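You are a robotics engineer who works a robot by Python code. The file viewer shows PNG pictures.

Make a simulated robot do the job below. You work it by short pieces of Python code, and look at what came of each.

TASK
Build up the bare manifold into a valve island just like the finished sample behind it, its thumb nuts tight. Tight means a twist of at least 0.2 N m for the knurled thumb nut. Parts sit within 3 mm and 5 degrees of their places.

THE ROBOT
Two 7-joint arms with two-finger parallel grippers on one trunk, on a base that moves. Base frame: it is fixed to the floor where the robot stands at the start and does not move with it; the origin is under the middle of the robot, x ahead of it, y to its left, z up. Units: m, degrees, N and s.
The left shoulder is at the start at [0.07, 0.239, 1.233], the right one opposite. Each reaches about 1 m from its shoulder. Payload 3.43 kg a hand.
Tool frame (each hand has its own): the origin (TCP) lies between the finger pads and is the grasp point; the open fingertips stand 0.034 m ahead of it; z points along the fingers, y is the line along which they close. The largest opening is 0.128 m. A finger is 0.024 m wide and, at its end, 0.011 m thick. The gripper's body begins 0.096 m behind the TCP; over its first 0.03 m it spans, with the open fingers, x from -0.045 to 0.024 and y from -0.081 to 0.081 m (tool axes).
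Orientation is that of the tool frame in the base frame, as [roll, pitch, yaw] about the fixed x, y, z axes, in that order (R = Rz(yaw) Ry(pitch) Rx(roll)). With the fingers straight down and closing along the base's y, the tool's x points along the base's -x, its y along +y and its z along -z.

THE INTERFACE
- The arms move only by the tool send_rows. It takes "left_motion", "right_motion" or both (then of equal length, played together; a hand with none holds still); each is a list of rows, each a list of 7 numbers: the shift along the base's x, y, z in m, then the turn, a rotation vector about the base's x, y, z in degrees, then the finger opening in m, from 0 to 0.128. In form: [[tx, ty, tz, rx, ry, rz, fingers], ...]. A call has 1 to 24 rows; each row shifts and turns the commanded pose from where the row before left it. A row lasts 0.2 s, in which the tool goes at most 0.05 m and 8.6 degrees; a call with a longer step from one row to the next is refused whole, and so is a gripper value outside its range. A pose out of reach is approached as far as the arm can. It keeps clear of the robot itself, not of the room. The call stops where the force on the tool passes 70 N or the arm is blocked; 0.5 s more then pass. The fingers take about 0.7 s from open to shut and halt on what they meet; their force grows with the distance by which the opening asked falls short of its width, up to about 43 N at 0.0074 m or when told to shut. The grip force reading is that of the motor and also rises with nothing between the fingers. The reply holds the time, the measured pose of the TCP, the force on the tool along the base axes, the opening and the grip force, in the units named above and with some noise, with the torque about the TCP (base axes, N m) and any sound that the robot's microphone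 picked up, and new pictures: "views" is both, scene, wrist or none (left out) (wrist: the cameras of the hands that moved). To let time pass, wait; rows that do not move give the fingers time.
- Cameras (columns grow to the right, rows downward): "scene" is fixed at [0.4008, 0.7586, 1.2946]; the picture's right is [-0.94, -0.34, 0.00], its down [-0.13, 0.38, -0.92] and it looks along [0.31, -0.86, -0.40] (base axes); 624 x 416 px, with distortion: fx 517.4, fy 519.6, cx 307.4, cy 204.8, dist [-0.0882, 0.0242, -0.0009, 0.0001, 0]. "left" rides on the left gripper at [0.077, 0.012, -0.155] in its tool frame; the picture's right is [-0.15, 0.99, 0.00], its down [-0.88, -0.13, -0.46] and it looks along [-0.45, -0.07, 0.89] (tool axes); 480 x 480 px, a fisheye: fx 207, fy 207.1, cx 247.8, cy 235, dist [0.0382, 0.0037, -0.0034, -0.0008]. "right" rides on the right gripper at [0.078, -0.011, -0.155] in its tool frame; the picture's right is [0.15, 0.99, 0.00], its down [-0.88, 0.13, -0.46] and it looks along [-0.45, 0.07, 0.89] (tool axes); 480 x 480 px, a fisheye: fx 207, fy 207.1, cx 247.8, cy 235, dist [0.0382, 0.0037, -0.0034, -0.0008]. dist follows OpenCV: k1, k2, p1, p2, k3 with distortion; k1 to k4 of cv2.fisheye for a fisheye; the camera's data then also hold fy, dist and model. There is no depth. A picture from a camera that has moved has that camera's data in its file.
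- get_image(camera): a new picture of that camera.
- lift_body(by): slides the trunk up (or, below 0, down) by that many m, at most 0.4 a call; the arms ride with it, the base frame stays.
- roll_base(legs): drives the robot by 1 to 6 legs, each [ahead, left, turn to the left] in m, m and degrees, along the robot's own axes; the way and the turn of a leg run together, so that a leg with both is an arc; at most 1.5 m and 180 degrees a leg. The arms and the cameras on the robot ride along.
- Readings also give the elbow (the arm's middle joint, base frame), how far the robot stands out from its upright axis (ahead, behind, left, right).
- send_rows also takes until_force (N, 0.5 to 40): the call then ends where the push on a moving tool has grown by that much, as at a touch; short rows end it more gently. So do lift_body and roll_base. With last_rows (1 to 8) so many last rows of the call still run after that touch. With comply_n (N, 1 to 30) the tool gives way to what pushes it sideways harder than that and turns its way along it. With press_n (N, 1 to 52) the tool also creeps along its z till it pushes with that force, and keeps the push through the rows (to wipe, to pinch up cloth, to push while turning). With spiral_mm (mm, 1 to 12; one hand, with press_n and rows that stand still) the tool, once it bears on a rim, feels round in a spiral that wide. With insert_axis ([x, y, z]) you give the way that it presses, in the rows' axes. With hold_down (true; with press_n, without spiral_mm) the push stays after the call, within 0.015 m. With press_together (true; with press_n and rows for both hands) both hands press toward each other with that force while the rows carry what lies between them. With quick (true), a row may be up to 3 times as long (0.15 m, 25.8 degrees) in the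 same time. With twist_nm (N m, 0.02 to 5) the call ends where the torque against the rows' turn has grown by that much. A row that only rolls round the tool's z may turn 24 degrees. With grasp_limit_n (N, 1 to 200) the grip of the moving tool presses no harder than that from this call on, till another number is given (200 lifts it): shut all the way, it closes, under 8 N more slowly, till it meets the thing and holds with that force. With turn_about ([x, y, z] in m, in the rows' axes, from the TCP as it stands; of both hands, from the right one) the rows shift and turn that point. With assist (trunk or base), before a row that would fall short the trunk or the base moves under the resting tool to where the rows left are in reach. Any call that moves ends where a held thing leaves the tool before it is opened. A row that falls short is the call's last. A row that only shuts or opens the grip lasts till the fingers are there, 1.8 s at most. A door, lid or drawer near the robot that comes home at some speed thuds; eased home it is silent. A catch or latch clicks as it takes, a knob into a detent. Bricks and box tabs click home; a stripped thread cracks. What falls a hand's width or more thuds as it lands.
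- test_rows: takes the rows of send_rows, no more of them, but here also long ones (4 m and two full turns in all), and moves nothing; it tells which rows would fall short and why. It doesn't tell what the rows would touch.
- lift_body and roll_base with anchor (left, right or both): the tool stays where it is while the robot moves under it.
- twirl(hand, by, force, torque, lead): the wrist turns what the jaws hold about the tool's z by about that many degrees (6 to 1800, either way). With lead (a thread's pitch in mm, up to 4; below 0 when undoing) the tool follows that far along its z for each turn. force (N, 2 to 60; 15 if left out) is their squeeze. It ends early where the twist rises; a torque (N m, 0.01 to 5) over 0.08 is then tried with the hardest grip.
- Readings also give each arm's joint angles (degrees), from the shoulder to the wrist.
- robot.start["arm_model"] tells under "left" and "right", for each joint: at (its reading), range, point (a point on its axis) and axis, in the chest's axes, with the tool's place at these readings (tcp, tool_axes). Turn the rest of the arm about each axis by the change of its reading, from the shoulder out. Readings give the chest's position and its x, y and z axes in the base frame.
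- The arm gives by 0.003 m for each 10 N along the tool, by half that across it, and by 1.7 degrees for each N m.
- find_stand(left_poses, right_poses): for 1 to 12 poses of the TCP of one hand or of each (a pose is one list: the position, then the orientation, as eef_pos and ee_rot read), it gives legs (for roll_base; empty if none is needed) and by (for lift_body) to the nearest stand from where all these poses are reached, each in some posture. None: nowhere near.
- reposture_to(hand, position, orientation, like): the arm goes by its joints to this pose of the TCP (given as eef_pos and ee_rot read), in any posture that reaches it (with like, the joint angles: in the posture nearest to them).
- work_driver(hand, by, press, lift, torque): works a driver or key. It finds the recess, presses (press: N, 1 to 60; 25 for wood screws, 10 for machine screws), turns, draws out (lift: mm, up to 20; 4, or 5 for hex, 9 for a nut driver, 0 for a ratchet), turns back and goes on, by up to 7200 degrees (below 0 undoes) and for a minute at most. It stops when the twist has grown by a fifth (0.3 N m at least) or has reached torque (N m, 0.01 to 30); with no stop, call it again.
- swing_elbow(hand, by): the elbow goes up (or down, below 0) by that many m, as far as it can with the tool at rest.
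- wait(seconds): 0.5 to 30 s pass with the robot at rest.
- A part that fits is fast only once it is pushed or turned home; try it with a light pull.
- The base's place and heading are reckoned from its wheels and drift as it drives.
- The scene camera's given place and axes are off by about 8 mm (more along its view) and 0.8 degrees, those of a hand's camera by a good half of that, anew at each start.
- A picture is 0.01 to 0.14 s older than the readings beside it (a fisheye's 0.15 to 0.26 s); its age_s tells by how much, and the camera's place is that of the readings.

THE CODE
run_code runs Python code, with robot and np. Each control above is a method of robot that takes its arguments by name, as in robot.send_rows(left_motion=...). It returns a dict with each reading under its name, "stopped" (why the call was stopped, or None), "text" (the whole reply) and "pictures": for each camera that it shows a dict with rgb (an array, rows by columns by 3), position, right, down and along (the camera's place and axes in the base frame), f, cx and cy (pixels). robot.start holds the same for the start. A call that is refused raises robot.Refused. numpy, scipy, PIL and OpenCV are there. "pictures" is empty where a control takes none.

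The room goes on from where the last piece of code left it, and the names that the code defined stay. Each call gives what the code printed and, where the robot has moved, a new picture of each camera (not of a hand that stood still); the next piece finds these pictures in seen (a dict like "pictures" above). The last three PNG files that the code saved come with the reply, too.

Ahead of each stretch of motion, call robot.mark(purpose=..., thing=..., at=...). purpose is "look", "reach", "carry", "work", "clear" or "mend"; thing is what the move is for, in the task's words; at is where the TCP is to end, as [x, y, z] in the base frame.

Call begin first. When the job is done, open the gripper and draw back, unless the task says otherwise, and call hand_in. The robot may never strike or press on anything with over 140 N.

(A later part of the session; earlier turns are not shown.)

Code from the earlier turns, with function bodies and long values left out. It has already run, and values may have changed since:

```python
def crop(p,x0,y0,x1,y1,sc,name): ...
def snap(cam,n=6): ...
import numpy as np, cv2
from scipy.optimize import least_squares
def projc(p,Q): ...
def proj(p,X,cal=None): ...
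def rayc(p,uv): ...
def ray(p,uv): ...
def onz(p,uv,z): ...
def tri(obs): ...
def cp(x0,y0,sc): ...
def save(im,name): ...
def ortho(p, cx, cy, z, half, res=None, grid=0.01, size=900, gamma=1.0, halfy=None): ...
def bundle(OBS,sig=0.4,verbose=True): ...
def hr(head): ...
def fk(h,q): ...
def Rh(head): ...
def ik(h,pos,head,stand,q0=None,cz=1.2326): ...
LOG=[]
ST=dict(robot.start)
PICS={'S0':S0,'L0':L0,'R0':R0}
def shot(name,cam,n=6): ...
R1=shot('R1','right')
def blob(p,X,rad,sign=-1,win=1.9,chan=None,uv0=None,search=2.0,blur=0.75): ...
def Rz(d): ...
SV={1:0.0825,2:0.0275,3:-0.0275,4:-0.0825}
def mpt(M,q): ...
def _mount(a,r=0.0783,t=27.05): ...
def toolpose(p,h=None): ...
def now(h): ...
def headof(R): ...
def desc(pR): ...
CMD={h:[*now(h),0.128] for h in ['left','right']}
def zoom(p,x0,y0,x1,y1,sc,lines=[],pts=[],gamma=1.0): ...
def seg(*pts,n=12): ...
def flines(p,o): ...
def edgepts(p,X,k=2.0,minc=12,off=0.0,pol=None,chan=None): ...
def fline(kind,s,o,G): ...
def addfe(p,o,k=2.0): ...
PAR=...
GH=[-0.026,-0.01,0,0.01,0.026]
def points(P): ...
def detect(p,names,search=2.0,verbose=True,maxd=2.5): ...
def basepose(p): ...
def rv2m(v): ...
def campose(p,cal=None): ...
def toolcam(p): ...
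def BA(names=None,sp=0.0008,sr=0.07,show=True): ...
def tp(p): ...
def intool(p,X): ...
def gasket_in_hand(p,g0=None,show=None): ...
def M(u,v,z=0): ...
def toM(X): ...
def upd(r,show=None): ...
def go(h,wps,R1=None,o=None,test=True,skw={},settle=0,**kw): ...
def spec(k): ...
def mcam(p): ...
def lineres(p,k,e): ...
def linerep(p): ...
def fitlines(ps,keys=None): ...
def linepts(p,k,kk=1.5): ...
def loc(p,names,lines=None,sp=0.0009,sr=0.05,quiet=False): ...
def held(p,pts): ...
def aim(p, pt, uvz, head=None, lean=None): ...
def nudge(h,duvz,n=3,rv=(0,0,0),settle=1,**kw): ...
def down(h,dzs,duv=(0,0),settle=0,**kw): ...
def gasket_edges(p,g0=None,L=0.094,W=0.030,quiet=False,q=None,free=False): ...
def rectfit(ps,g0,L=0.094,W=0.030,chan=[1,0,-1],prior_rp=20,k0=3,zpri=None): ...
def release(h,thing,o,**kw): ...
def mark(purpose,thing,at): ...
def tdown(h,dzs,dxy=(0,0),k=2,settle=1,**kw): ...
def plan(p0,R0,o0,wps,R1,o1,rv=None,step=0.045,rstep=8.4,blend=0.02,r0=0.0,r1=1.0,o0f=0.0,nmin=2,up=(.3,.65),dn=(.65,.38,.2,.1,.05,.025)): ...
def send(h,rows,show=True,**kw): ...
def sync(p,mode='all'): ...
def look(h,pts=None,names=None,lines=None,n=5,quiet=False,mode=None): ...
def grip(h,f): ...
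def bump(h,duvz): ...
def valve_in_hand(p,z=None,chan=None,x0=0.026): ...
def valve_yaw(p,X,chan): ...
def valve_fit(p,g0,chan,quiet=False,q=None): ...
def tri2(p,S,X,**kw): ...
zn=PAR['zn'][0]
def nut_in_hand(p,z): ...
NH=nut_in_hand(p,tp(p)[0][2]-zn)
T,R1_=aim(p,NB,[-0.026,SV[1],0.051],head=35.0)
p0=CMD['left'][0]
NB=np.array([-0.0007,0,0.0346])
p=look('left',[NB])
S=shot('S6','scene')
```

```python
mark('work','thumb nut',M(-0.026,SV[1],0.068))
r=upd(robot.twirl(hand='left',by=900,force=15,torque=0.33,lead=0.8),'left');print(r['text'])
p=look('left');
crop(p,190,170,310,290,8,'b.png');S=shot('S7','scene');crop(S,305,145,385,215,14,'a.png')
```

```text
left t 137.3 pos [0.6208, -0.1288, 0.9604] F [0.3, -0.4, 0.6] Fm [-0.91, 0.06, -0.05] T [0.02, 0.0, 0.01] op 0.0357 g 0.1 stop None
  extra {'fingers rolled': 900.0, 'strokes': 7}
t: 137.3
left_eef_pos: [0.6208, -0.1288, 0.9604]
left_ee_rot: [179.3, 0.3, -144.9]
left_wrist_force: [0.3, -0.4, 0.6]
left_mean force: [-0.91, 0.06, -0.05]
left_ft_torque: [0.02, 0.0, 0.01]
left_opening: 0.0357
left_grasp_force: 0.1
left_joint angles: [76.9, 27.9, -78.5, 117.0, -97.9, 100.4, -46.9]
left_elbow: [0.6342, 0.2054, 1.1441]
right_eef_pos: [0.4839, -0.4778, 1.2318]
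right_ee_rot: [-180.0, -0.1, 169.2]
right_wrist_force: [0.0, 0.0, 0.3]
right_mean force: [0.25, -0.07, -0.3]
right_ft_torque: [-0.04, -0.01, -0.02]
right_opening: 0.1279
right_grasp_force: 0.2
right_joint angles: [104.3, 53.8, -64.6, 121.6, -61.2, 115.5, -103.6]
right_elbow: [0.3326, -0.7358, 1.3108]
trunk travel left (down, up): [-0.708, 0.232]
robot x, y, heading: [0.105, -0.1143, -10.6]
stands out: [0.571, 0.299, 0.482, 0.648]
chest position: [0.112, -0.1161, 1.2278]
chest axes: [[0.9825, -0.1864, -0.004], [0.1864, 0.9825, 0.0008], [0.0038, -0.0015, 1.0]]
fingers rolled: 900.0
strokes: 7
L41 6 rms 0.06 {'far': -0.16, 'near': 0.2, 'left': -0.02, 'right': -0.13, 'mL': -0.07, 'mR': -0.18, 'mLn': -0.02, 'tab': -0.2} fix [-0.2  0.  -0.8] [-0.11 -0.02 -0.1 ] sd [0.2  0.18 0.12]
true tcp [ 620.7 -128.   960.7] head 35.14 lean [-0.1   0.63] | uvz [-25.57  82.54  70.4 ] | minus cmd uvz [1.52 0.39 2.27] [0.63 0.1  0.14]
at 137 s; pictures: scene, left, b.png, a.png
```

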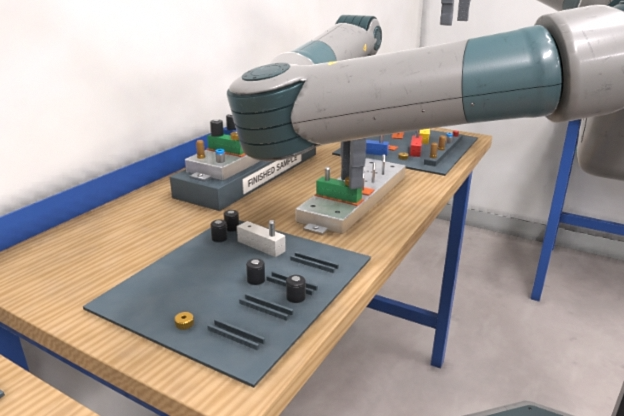

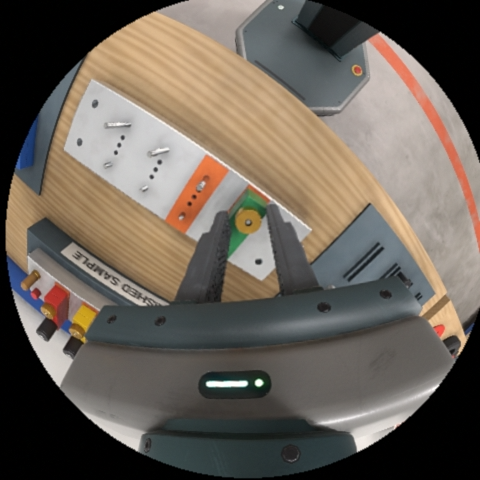

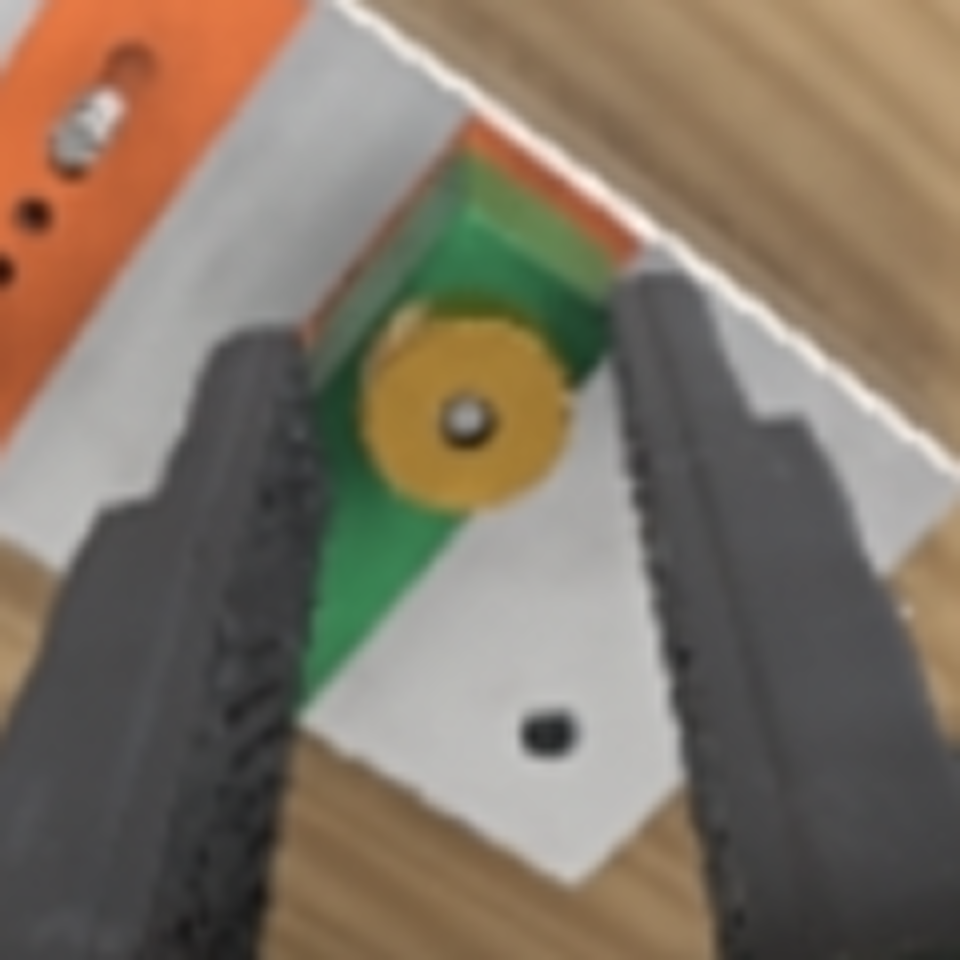

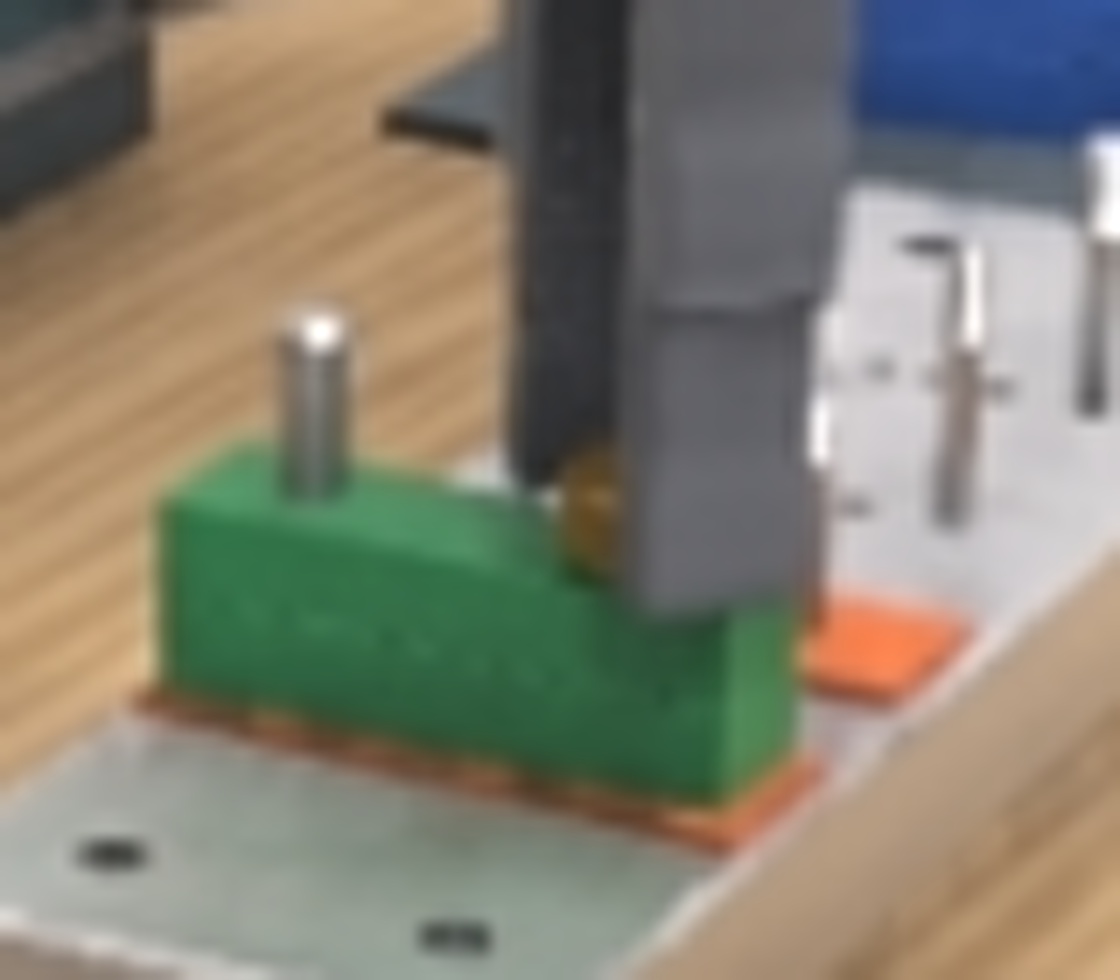

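```python
def nut_height(p,k,z0=0.046,r=0.012,arc=80):
    q=mcam(p);c=campose(q)[0];C=np.array([-0.026,SV[k]]);a0=np.arctan2(C[1]-c[1],C[0]-c[0]);z=z0
    for it in range(2):
        a=a0+np.radians(np.linspace(-arc,arc,50));Q=np.c_[C[0]+r*np.cos(a),C[1]+r*np.sin(a),np.full(50,z)]
        e,_=edgepts(q,Q,2,minc=8)
        def f(x):
            d=(np.linalg.norm(onz(q,e,x[0])[:,:2]-C,axis=1)-r)/.0002;return d/(1+d*d)**.3
        z=least_squares(f,[z],x_scale=.001).x[0]
    print('nut',k,'rim z %.2f'%(z*1000),len(e));return z
nut_height(PICS['L40'],1,.048,arc=60);nut_height(PICS['L41'],1,arc=60)
```

```text
nut 1 rim z 48.51 49
nut 1 rim z 45.97 49
at 137 s; pictures: none, as the robot has not moved
```

```python
r=upd(robot.twirl(hand='left',by=1080,force=15,torque=0.33,lead=0.8),'left');print(r['text'])
p=look('left');nut_height(p,1,.045,arc=60)
crop(p,190,170,310,290,8,'b.png');S=shot('S8','scene');crop(S,305,145,385,215,14,'a.png')
```

```text
left t 175.0 pos [0.6204, -0.1288, 0.9588] F [0.3, 0.9, 0.1] Fm [0.28, 0.19, -0.37] T [0.04, -0.01, -0.03] op 0.0354 g 0.1 stop the twist at the wrist rose to the torque asked for
  extra {'fingers rolled': 566.0, 'strokes': 7}
t: 175.0
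left_eef_pos: [0.6204, -0.1288, 0.9588]
left_ee_rot: [179.6, -0.1, -117.1]
left_wrist_force: [0.3, 0.9, 0.1]
left_mean force: [0.28, 0.19, -0.37]
left_ft_torque: [0.04, -0.01, -0.03]
left_opening: 0.0354
left_grasp_force: 0.1
left_joint angles: [74.3, 27.7, -75.4, 117.1, -99.2, 102.5, -19.7]
left_elbow: [0.6277, 0.2029, 1.1321]
right_eef_pos: [0.4837, -0.4778, 1.2319]
right_ee_rot: [-180.0, -0.1, 169.2]
right_wrist_force: [-0.1, 1.1, 0.5]
right_mean force: [-0.12, -0.03, 0.13]
right_ft_torque: [0.01, -0.03, -0.04]
right_opening: 0.1279
right_grasp_force: 0.1
right_joint angles: [104.3, 53.8, -64.6, 121.6, -61.2, 115.5, -103.6]
right_elbow: [0.3326, -0.7358, 1.3108]
trunk travel left (down, up): [-0.708, 0.232]
robot x, y, heading: [0.105, -0.1142, -10.6]
stands out: [0.576, 0.299, 0.483, 0.648]
chest position: [0.1119, -0.116, 1.2278]
chest axes: [[0.9825, -0.1864, -0.0039], [0.1864, 0.9825, 0.0008], [0.0037, -0.0015, 1.0]]
fingers rolled: 566.0
strokes: 7
stopped: the twist at the wrist rose to the torque asked for
L42 6 rms 0.05 {'far': -0.33, 'near': -0.11, 'left': 0.13, 'mL': 0.05, 'mLn': -0.22, 'tab': -0.22} fix [ 0.2 -0.5 -1. ] [-0.02 -0.06 -0.13] sd [0.19 0.2  0.14]
true tcp [ 620.4 -127.9  959.5] head 62.83 lean [-0.28  0.15] | uvz [-25.85  82.58  69.15] | minus cmd uvz [1.24 0.43 1.02] [ 0.22  0.24 27.83]
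nut 1 rim z 43.96 48
at 175 s; pictures: scene, left, b.png, a.png
```

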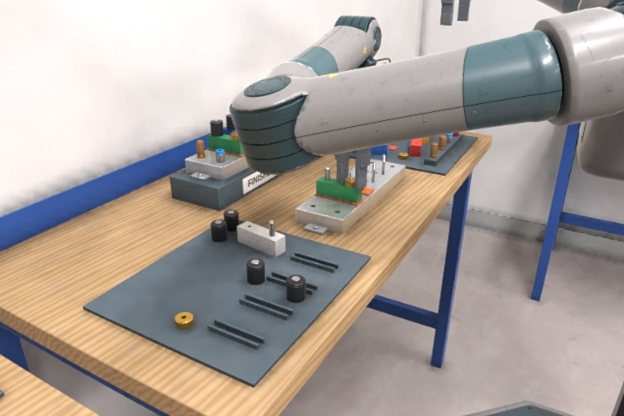

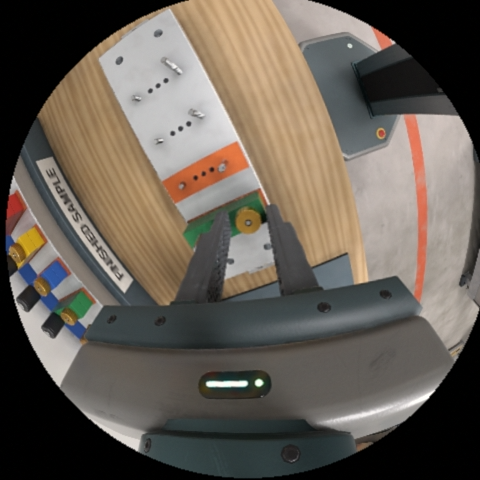

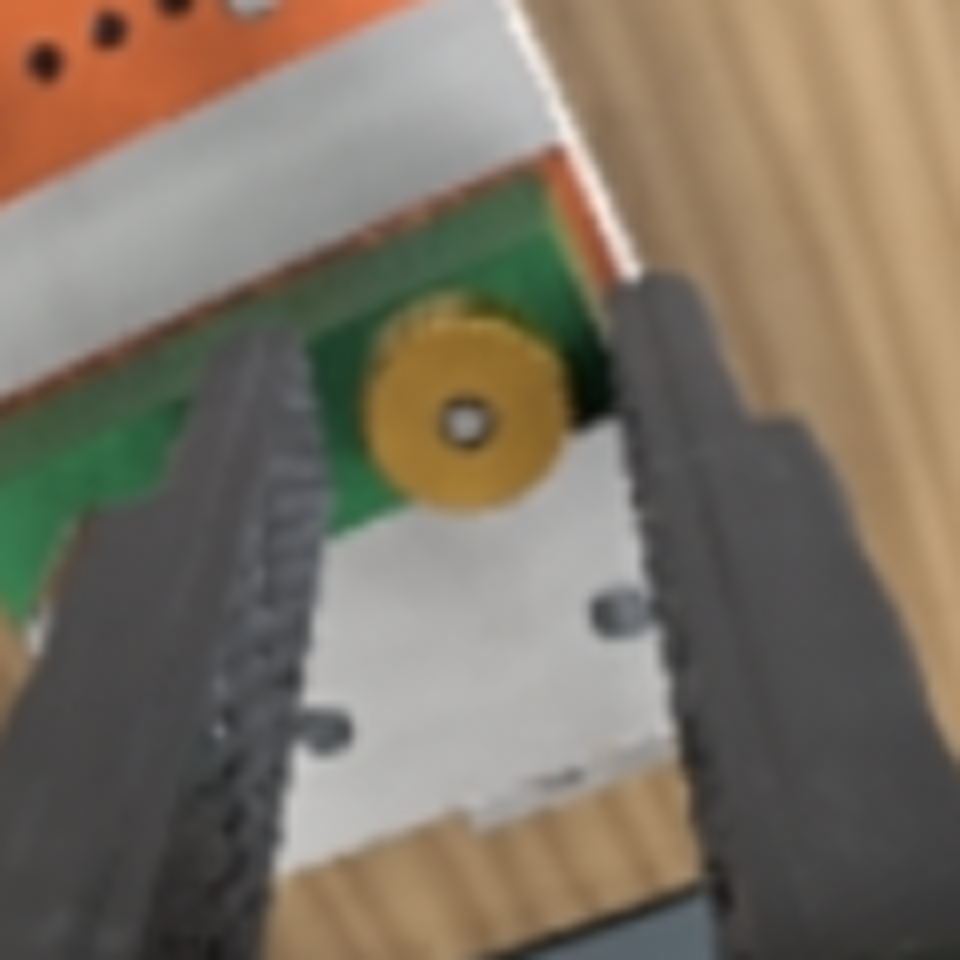

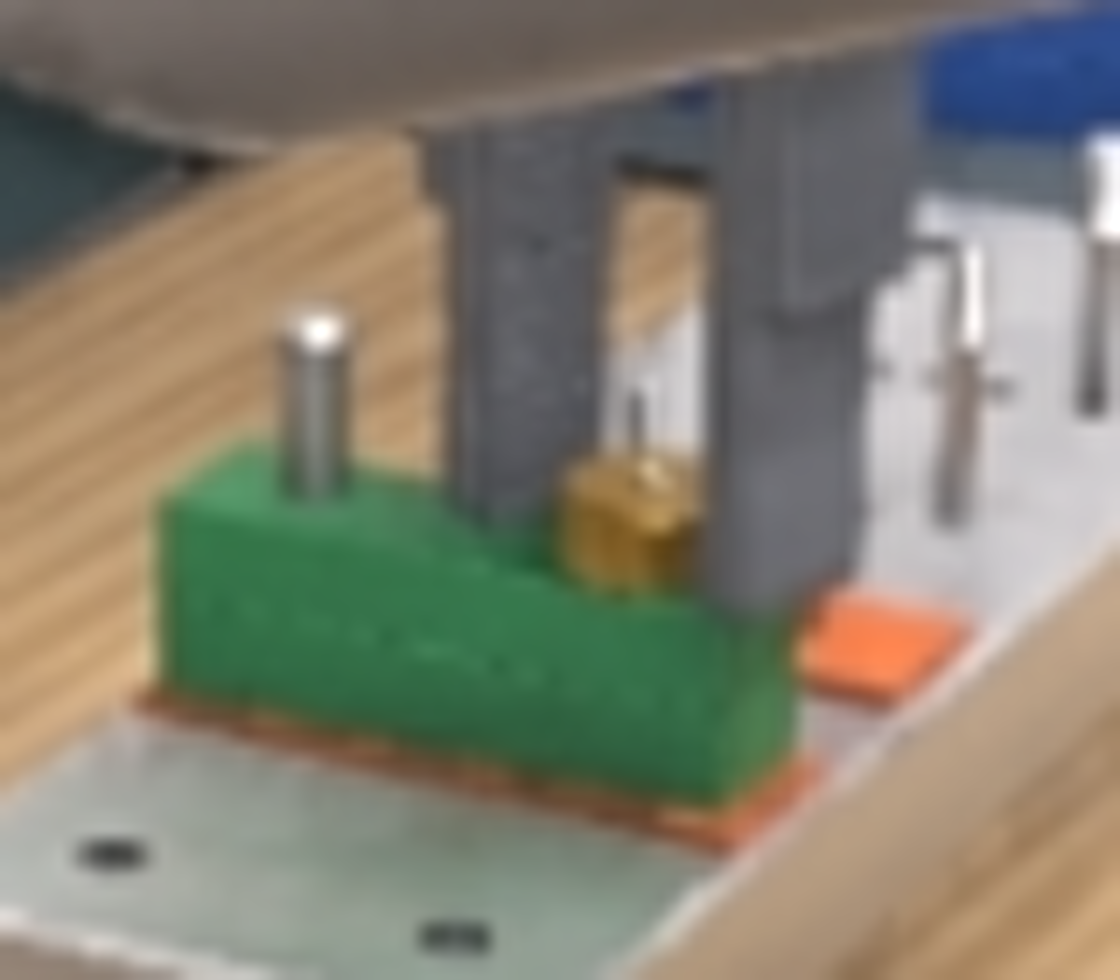

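```python
sync(p,'all');CMD['left'][2]=0.0355
p0=CMD['left'][0];nc2=np.r_[PAR['n2'],zn];TG=nc2+[0,0,0.0233]
mark('reach','thumb nut',TG)
go('left',[[p0[0],p0[1],1.005],[TG[0],TG[1],0.98],TG+[0,0,0.022]],35.0,0.0355,blend=0.025,r0=0.12,r1=0.85,dn=(.6,.33,.17,.08,.04))
print(ST['left_elbow'])
# right hand
a=[np.array(l['right_eef_pos']) for l in LOG[-6:]];pr,Rr=now('right');CMD['right']=[np.mean(a+[pr],0)+PAR['armR'],Rr,0.128]
g=PAR['gR2'];zg=PAR['zg'][0];TG=np.array([g[0],g[1],zg+0.0306]);print(g,PAR['armR'])
mark('reach','gasket',TG)
go('right',[TG+[0,0,0.14],TG+[0,0,0.075]],g[2],0.038,blend=0.04,r1=0.8,dn=(.6,.33,.17,.08,.04))
STR=['h3','h4','gR1','gR2','vB','vR','vY','n3']
pR=look('right',names=STR);print(ST['right_joint angles'],ST['right_elbow'])
save(ortho(pR,0.6,-0.58,zg,0.15,size=1100,grid=0.02),'a.png')
```

```text
true tcp [ 620.4 -127.9  959.5] head 62.83 lean [-0.28  0.15] | uvz [-25.85  82.58  69.15] | minus cmd uvz [1.24 0.43 1.02] [ 0.22  0.24 27.83]
left t 179.3 pos [0.7394, 0.2914, 0.9227] F [-0.9, 1.2, -0.1] Fm None T [-0.04, 0.01, 0.01] op 0.0354 g 0.0 stop None
[0.4521, 0.4685, 1.1859]
[  0.6515  -0.5537 -10.6445] [ 0.0014  0.0003 -0.0001]
right t 183.1 pos [0.6497, -0.5516, 0.9746] F [-0.1, -0.7, 0.5] Fm None T [0.02, -0.02, -0.01] op 0.0379 g 0.0 stop None
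R43 20 rms 0.31 {'far': 0.01, 'near': -0.21, 'right': -0.21, 'mR': -0.98, 'mRn': -0.25, 'tab': 0.19} fix [ 2.   0.3 -1.7] [-0.19 -0.07 -0.04] sd [0.2  0.15 0.11]
true tcp [ 650.2 -553.5  974.8] head -10.79 lean [ 0.02 -0.24] | uvz [  80.86 -330.52   84.54] | minus cmd uvz [-1.33 -0.06 -0.65] [-0.24 -0.02 -0.15]
[89.6, 52.0, -91.6, 99.8, -90.7, 88.1, -132.3] [0.356, -0.7279, 1.2234]
at 183 s; pictures: scene, right, left, a.png
```

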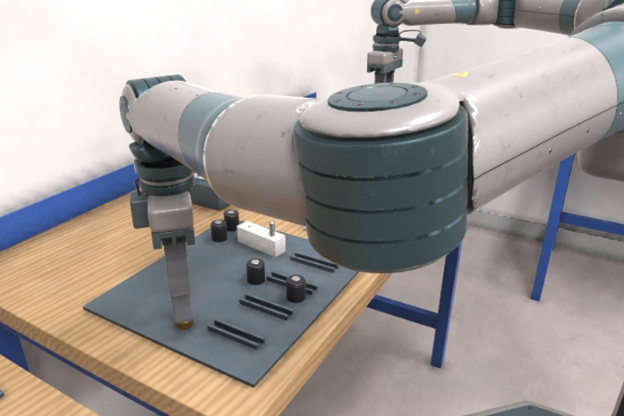

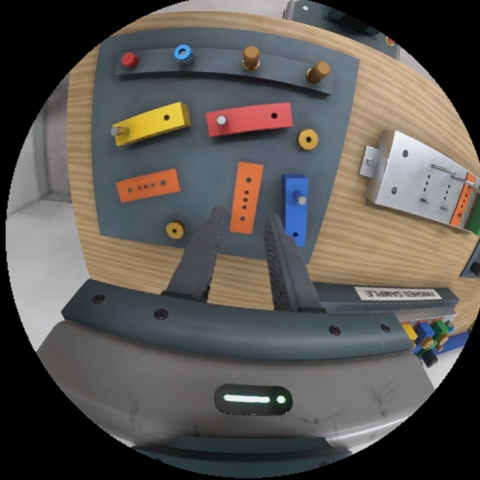

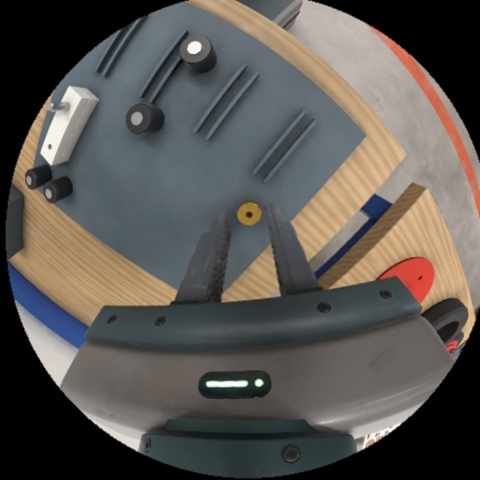

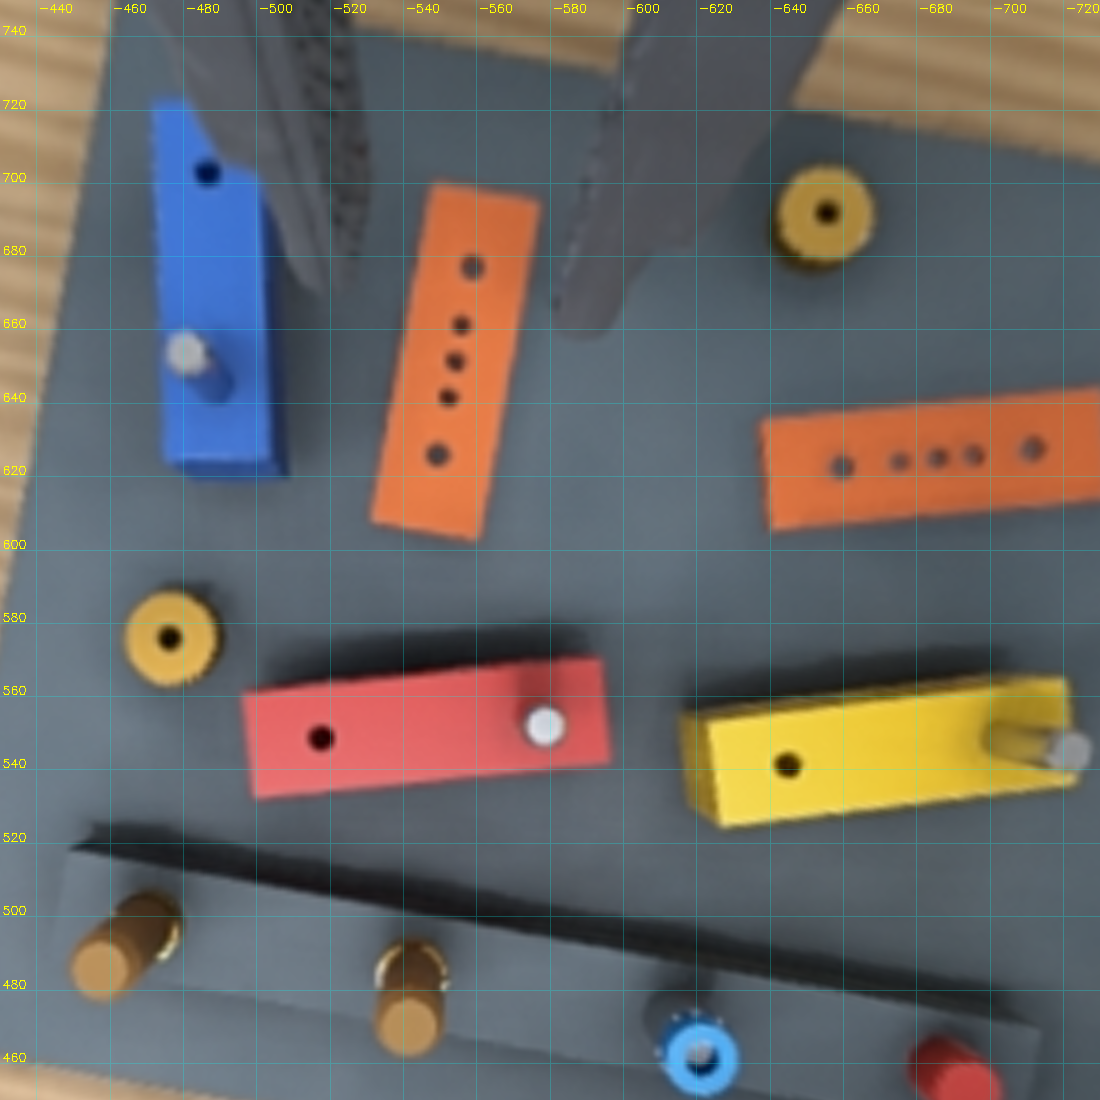

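```python
R43=pR;PAR['n4']=onz(R43,proj(R43,[0.692,-0.6555,zg]),zn)[:2];print(PAR['n4'])
detect(R43,['h3','h4','gR1','gR2','vB','vR','vY','n3','n4'],search=1);detect(R1,['h1','h2','h3','vR','vY','vB','gR2_0','gR2_4','gR1_0','n3','n4','cD','cC'],search=1)
addfe(R43,0.038)
BASET=['L0','L1','L2','L3','L4','L6','L20','L29','L35','L38','R0','R1','S1','R43']
BA(BASET);zg,zv,zn=PAR['zg'][0],PAR['zv'][0],PAR['zn'][0];HD=PAR['MAN'][3]
sync(R43,None)
```

```text
[ 0.688  -0.6519]
R43 {'h30': (-0.0, 0.0), 'h31': (-0.0, -0.0), 'h32': (0.0, 0.1), 'h40': (0.0, 0.0), 'h41': (0.0, 0.1), 'h42': (0.1, 0.1), 'gR1_0': (0.3, 0.6), 'gR1_1': (0.4, 0.6), 'gR1_2': (0.3, 0.7), 'gR1_3': (0.4, 0.6), 'gR1_4': (0.4, 0.7), 'gR2_0': (-0.4, -0.1), 'gR2_1': (-0.4, -0.1), 'gR2_2': (-0.4, -0.2), 'gR2_3': (-0.3, -0.2), 'gR2_4': (-0.3, -0.2), 'vR': (0.1, -0.3), 'vY': (-0.1, -0.2), 'vB': (-0.1, -0.0), 'n3': (-0.0, 0.1), 'n4': (-0.2, -0.0)}
R1 {'h12': (0.0, 0.1), 'h20': (-0.0, 0.1), 'h22': (-0.1, 0.0), 'h30': (0.0, -0.0), 'gR1_0': (0.1, -0.1), 'gR2_0': (-0.0, -0.0), 'gR2_4': (0.0, -0.4), 'cD': (0.1, -0.1), 'vR': (-0.1, -0.1), 'vB': (0.1, 0.1), 'n3': (0.0, 0.0)}
scene [ -1.0738  -0.0701 -10.7726] [-0.9934  0.5608 -0.0349] sd [1.07 1.38 1.02] [0.08 0.07 0.08]
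left [ 0.1584 -1.3388  3.7606] [-0.3048 -0.0262 -0.2373] sd [0.14 0.26 0.54] [0.06 0.04 0.04]
right [ 1.4445 -2.1976  8.1799] [ 0.0451  0.4547 -0.4586] sd [0.15 0.29 0.54] [0.07 0.05 0.04]
L0 24 rms 0.10 [-0.02  0.36  0.  ] [-0.045  0.013 -0.018]
L1 28 rms 0.09 [-0.38  0.84  1.  ] [-0.017 -0.011  0.109]
L2 16 rms 0.07 [-0.29 -0.14 -2.26] [-0.021  0.009  0.015]
L3 16 rms 0.08 [-0.9  -0.97  1.12] [-0.021  0.026 -0.046]
L4 16 rms 0.07 [0.88 0.54 0.2 ] [ 0.038 -0.039  0.019]
L6 15 rms 0.06 [-0.8  -0.88  0.32] [-0.034  0.039  0.022]
L20 13 rms 0.05 [ 0.52 -0.45 -0.28] [ 0.074 -0.01  -0.028]
L29 6 rms 0.04 [ 0.79  1.01 -1.19] [ 0.007 -0.05  -0.047]
L35 7 rms 0.04 [0.18 0.23 0.28] [ 0.03   0.003 -0.039]
L38 7 rms 0.05 [-0.36 -0.73  0.85] [-0.069 -0.003 -0.035]
R0 4 rms 0.08 [-0.   -0.24  0.8 ] [-0.026 -0.026  0.027]
R1 11 rms 0.11 [-0.15  0.53  0.23] [ 0.    -0.001  0.014]
S1 12 rms 0.05
R43 21 rms 0.05 [ 0.55 -0.2  -1.13] [-0.104 -0.02  -0.016]
MAN [  0.6309  -0.2136   0.8899 -10.4553] sd [0.0004 0.0003 0.0006 0.0539]
zg [0.869] sd [0.0006]
zc [0.8989] sd [0.0006]
zv [0.896] sd [0.0006]
zn [0.8777] sd [0.0006]
g2 [ 0.7733  0.1335 26.3825] sd [0.0003 0.0003 0.1151]
gR2 [  0.6515  -0.554  -10.5135] sd [0.0005 0.0005 0.2147]
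gR1 [  0.625   -0.6853 -84.4849] sd [0.0006 0.0006 0.2432]
g1 [ 0.6645  0.2402  0.8746 18.9299  4.8595] sd [0.0004 0.0004 0.0006 0.1689 0.2078]
cA [0.6194 0.1803] sd [0.0004 0.0003]
cB [0.6931 0.1576] sd [0.0003 0.0003]
cC [0.81   0.0563] sd [0.0003 0.0003]
cD [0.8074 0.0125] sd [0.0003 0.0003]
vW [0.7537 0.0486] sd [0.0003 0.0003]
vG [0.837  0.2269] sd [0.0004 0.0004]
vR [ 0.5514 -0.5209] sd [0.0005 0.0005]
vY [ 0.5448 -0.6346] sd [0.0006 0.0006]
vB [ 0.6893 -0.4932] sd [0.0005 0.0004]
n1 [0.7391 0.2124] sd [0.0003 0.0003]
n2 [0.7389 0.2906] sd [0.0004 0.0004]
n3 [ 0.5758 -0.4787] sd [0.0005 0.0004]
n4 [ 0.688 -0.652] sd [0.0006 0.0006]
FG [0.0016 0.0235 0.0339] sd [0.0002 0.0001 0.0004]
odo [-0.0003  0.0016  0.1389] sd [0.0007 0.0007 0.051 ]
armR [ 0.0014  0.0003 -0.0003] sd [0.0007 0.0007 0.0007]
scr [ 0.0228  0.0293  0.0535 -0.1047] sd [0.0005 0.0002 0.0004 0.0006]
[(('left', 'far', -1, 0.128), np.float64(0.16)), (('left', 'far', 1, 0.128), np.float64(0.14)), (('left', 'tip', -1, 0.128), np.float64(0.02)), (('left', 'top', -1, 0.128), np.float64(-0.13)), (('left', 'far', -1, 0.128), np.float64(0.16)), (('left', 'far', 1, 0.128), np.float64(0.05)), (('left', 'tip', -1, 0.128), np.float64(-0.05)), (('left', 'tip', 1, 0.128), np.float64(-0.09)), (('left', 'top', -1, 0.128), np.float64(-0.03)), (('left', 'top', 1, 0.128), np.float64(-0.07)), (('left', 'far', -1, 0.046), np.float64(0.18)), (('left', 'far', 1, 0.046), np.float64(-0.38)), (('left', 'tip', 1, 0.046), np.float64(0.87)), (('left', 'top', 1, 0.046), np.float64(-0.13)), (('right', 'far', -1, 0.128), np.float64(-0.1)), (('right', 'far', 1, 0.128), np.float64(-0.03)), (('right', 'tip', 1, 0.128), np.float64(0.12)), (('right', 'top', -1, 0.128), np.float64(0.35)), (('right', 'top', 1, 0.128), np.float64(0.11)), (('right',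 'far', -1, 0.128), np.float64(-0.03)), (('right', 'far', 1, 0.128), np.float64(-0.04)), (('right', 'tip', -1, 0.128), np.float64(0.3)), (('right', 'tip', 1, 0.128), np.float64(0.1)), (('right', 'top', -1, 0.128), np.float64(-0.12)), (('right', 'top', 1, 0.128), np.float64(0.22)), (('right', 'far', -1, 0.038), np.float64(-0.4)), (('right', 'far', 1, 0.038), np.float64(-0.01))]
[-0.181  -0.0273 -0.1386  0.104  -0.0552 -0.2144 -0.0126  0.0097] [-0.0634  0.0596  0.0299 -0.0606 -0.0882  0.083  -0.2108  0.0601]
true tcp [ 650.  -553.4  975. ] head -10.76 lean [-0.03 -0.16] | uvz [  80.49 -330.73   85.14] | minus cmd uvz [-1.52 -0.01 -0.47] [-0.16  0.03 -0.12]
at 183 s; pictures: none, as the robot has not moved
```

```python
g=PAR['gR2'];gc=np.array([g[0],g[1],zg]);bump('right',[-1.0,0,-0.3]);CMD['right'][1]=tp(R43)[1]
go('right',[gc+[0,0,0.0335]],g[2],step=0.028,dn=(.6,.3,.13,.05),settle=1)
STR=['h3','h4','gR1','gR2','vB','vR','vY','n3','n4']
pR=look('right',names=STR,lines=[]);print(intool(pR,gc)*1000)
crop(pR,160,140,340,320,6,'b.png')
```

```text
right t 184.8 pos [0.6485, -0.5534, 0.9037] F [0.1, 0.0, 0.3] Fm None T [0.02, -0.01, 0.03] op 0.0379 g 0.0 stop None
R44 17 rms 0.10 {} fix [-0.9  1.4  0.5] [-0.05  0.02 -0.  ] sd [0.14 0.09 0.07]
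true tcp [ 649.3 -553.2  904.6] head -10.73 lean [ 0.01 -0.18] | uvz [  79.71 -330.61   14.72] | minus cmd uvz [-2.35  0.46  2.1 ] [-0.18 -0.01 -0.22]
[-2.3266 -0.3407 35.5997]
at 185 s; pictures: scene, right, b.png
```

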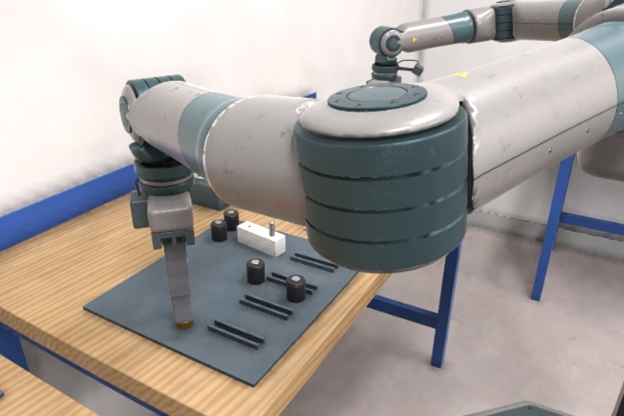

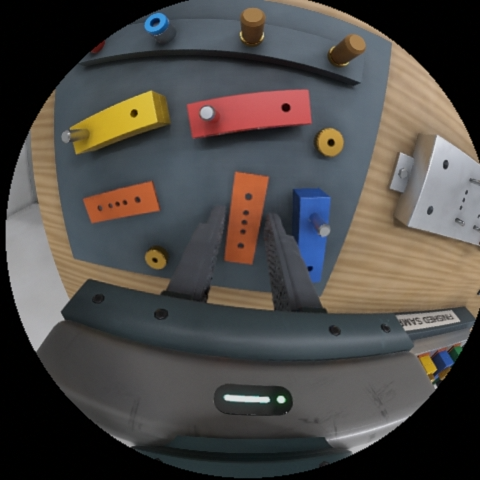

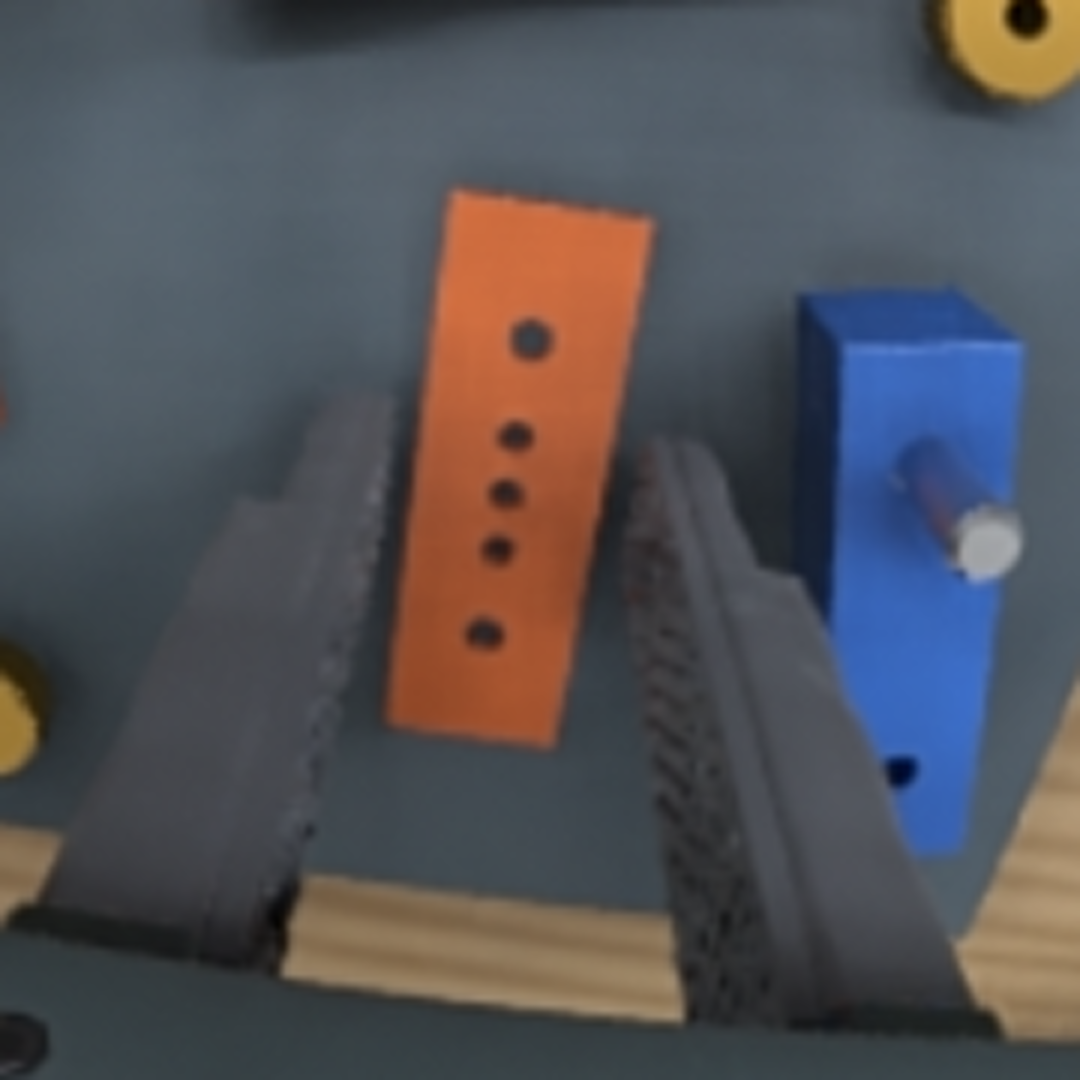

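```python
tdown('right',[1.3,1.3,1,.7,.4],(-0.0015,-0.0002),settle=2)
pR=look('right',names=STR,lines=[]);print(intool(pR,gc)*1000)
```

```text
right t 186.3 pos [0.6504, -0.5546, 0.9003] F [-3.7, 1.3, 4.4] Fm [-3.24, 0.88, 3.9] T [0.08, 0.04, 0.03] op 0.0381 g 0.1 stop None
R45 18 rms 0.12 {} fix [-1.5  0.9  0.7] [-0.1   0.02 -0.12] sd [0.13 0.08 0.07]
true tcp [ 650.9 -554.4  900.4] head -10.71 lean [-0.08 -0.07] | uvz [  81.54 -331.54   10.55] | minus cmd uvz [-2.02 -0.27  2.62] [-0.07  0.08 -0.19]
[-0.5533  0.519  31.4178]
at 186 s; pictures: scene, right
```

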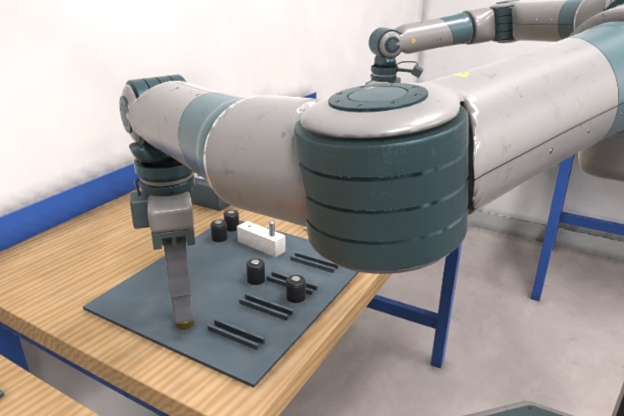

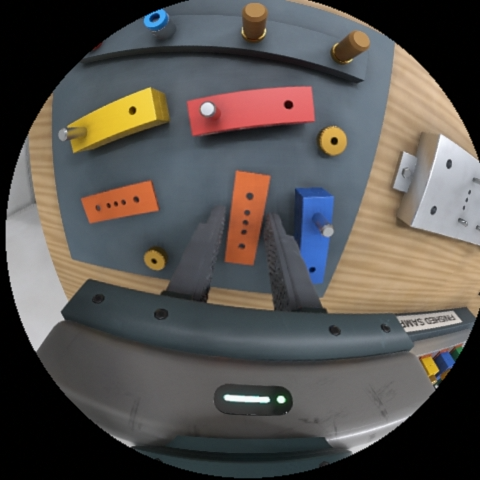

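```python
def gasket_in_hand(p,g0=None,z0=0.0314):
    q=toolcam(p);g=np.array([0,0,z0,0,0.]) if g0 is None else np.array(g0,float)
    def pts(g):
        d=Rz(g[3])@np.array([-np.cos(np.radians(g[4])),0,np.sin(np.radians(g[4]))]);return g[:3]+np.array(GH)[:,None]*d
    for it in range(2):
        B=[blob(q,X,search=3 if it==0 else 1,**spec('g_%d'%j)) for j,X in enumerate(pts(g))]
        U=np.array([b['uv'] for b in B]);W=np.array([1.0 if (b['amp']>18 and b['err']<0.08*b['amp']+.5) else 0.02 for b in B])[:,None]
        s=least_squares(lambda x:np.r_[((proj(q,pts(x))-U)*W).ravel()/.1,(x[2]-z0)/.0003,x[4]/0.3],g,x_scale=[.001]*3+[1,1]);g=s.x
    print('gasket in hand',np.round(g[:3]*1000,2),np.round(g[3:],2),'w',W.ravel(),'rms %.2f'%np.std(s.fun[:10]*.1))
    return g,pts(g)
grip('right',13)
pR=look('right',names=['h3','h4','gR1','vB','vR','vY','n3','n4'],lines=[]);GI=gasket_in_hand(pR)
assert 0.028<ST['right_opening']<0.031
bump('right',[-1.8,0,1.6]);CMD['right'][1]=tp(PICS['R44'])[1]
GP=GI[1][[0,4]]
T,R1_=aim(pR,GP[0],[-0.026,SV[3],0.053]);p0=CMD['right'][0]
mark('carry','gasket',T-[0,0,0.05])
go('right',[[p0[0],p0[1],0.985],[T[0],T[1],0.995],T],R1_,step=0.028,blend=0.022,up=(.2,.45,.75),dn=(.75,.5,.3,.17,.09,.04),settle=1)
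STR=['h4','gR1','vB','vR','vY','n3','n4','vW','cC','cD']
pR=look('right',GP,names=STR);GI=gasket_in_hand(pR,GI[0]);print(held(pR,GI[1][[0,4]])*1000)
crop(pR,200,160,290,270,9,'b.png')
```

```text
right t 187.4 pos [0.6517, -0.5551, 0.9008] F [-2.1, 0.2, 5.5] Fm [-1.81, 0.17, 4.23] T [-0.04, -0.01, -0.04] op 0.0296 g 11.5 stop None
R46 13 rms 0.08 {} fix [0.6 2.1 0.5] [-0.12  0.01  0.02] sd [0.13 0.09 0.06]
true tcp [ 651.7 -555.   900.4] head -10.69 lean [-0.2  -0.06] | uvz [  82.42 -331.94   10.54] | minus cmd uvz [-1.14 -0.67  2.61] [-0.06  0.2  -0.17]
gasket in hand [ 0.2  -0.15 31.68] [0.2  0.39] w [1. 1. 1. 1. 1.] rms 0.10
right t 191.9 pos [0.6276, -0.2408, 0.9727] F [-0.5, 0.2, 0.1] Fm None T [0.02, 0.0, 0.03] op 0.0295 g 11.4 stop None
R47 8 rms 0.07 {'far': -0.14, 'near': 0.15, 'left': -0.0, 'right': -0.2, 'mL': -0.0, 'mR': 0.05, 'mLn': -0.02, 'mRn': -0.04, 'tab': 0.11} fix [-1.   0.7  1.8] [-0.05  0.04 -0.03] sd [0.17 0.14 0.11]
held [[-25.83, -26.37, 52.97], [26.17, -26.35, 52.31]]
true tcp [ 626.6 -239.5  974.2] head -10.23 lean [-0.3   0.19] | uvz [  0.56 -26.28  84.32] | minus cmd uvz [ 0.36  1.16 -0.18] [0.19 0.3  0.22]
gasket in hand [ 0.21 -0.15 31.54] [0.46 0.12] w [1.   1.   1.   1.   0.02] rms 0.07
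[[-25.8346 -26.2564  52.9934]
 [ 26.1633 -26.4659  52.5825]]
at 192 s; pictures: scene, right, b.png
```

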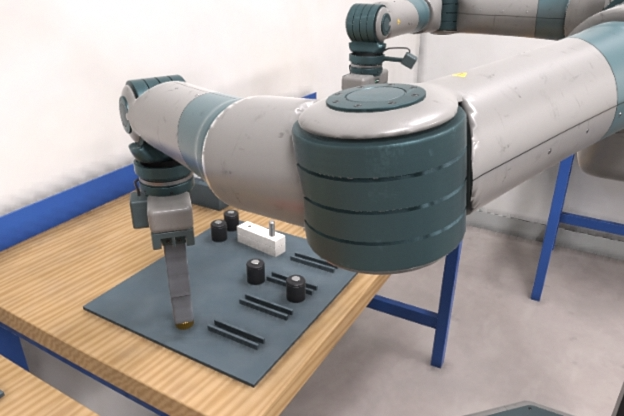

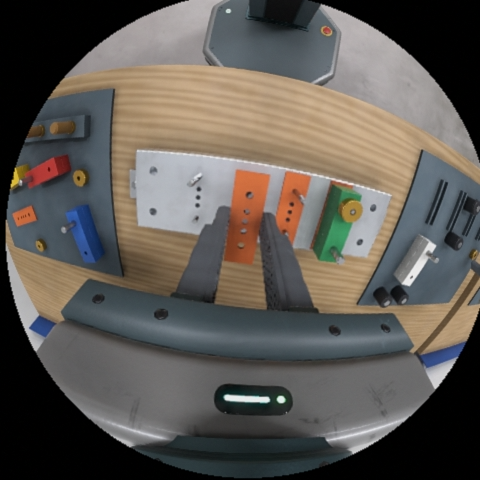

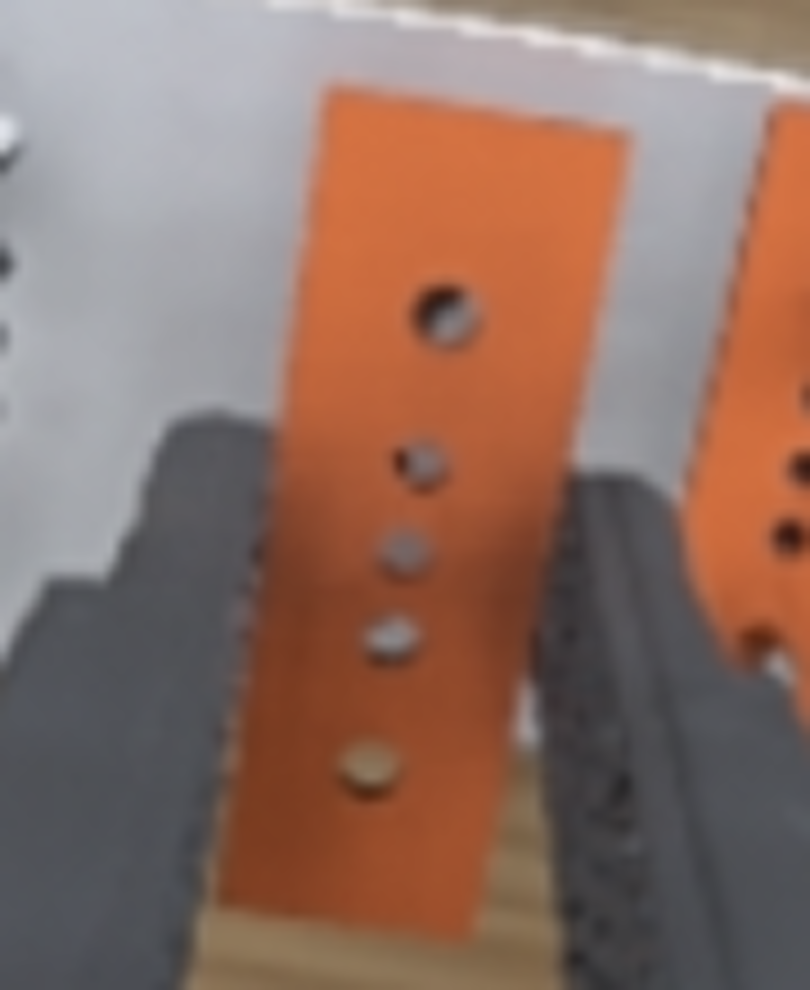

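```python
down('right',[1.2,1.4,1.2,.8],duv=(0,-0.0002),until_force=3,settle=1)
pR=look('right',GP,names=STR)
crop(pR,200,160,290,270,9,'b.png')
```

```text
right t 193.3 pos [0.6281, -0.2399, 0.9693] F [0.1, 0.0, 0.0] Fm None T [-0.02, 0.0, 0.03] op 0.0295 g 11.5 stop None
R48 9 rms 0.08 {'far': -0.08, 'near': 0.14, 'left': 0.03, 'right': -0.32, 'mL': -0.02, 'mR': 0.11, 'mLn': -0.03, 'mRn': -0.08, 'tab': 0.05} fix [-1.3  1.1  0. ] [-0.06  0.04  0.02] sd [0.17 0.13 0.1 ]
held [[-24.79, -27.05, 48.91], [27.21, -27.04, 48.24]]
true tcp [ 627.5 -240.4  970.1] head -10.24 lean [-0.3   0.23] | uvz [  1.6  -26.98  80.26] | minus cmd uvz [1.4  0.66 0.35] [0.23 0.3  0.21]
at 193 s; pictures: scene, right, b.png
```

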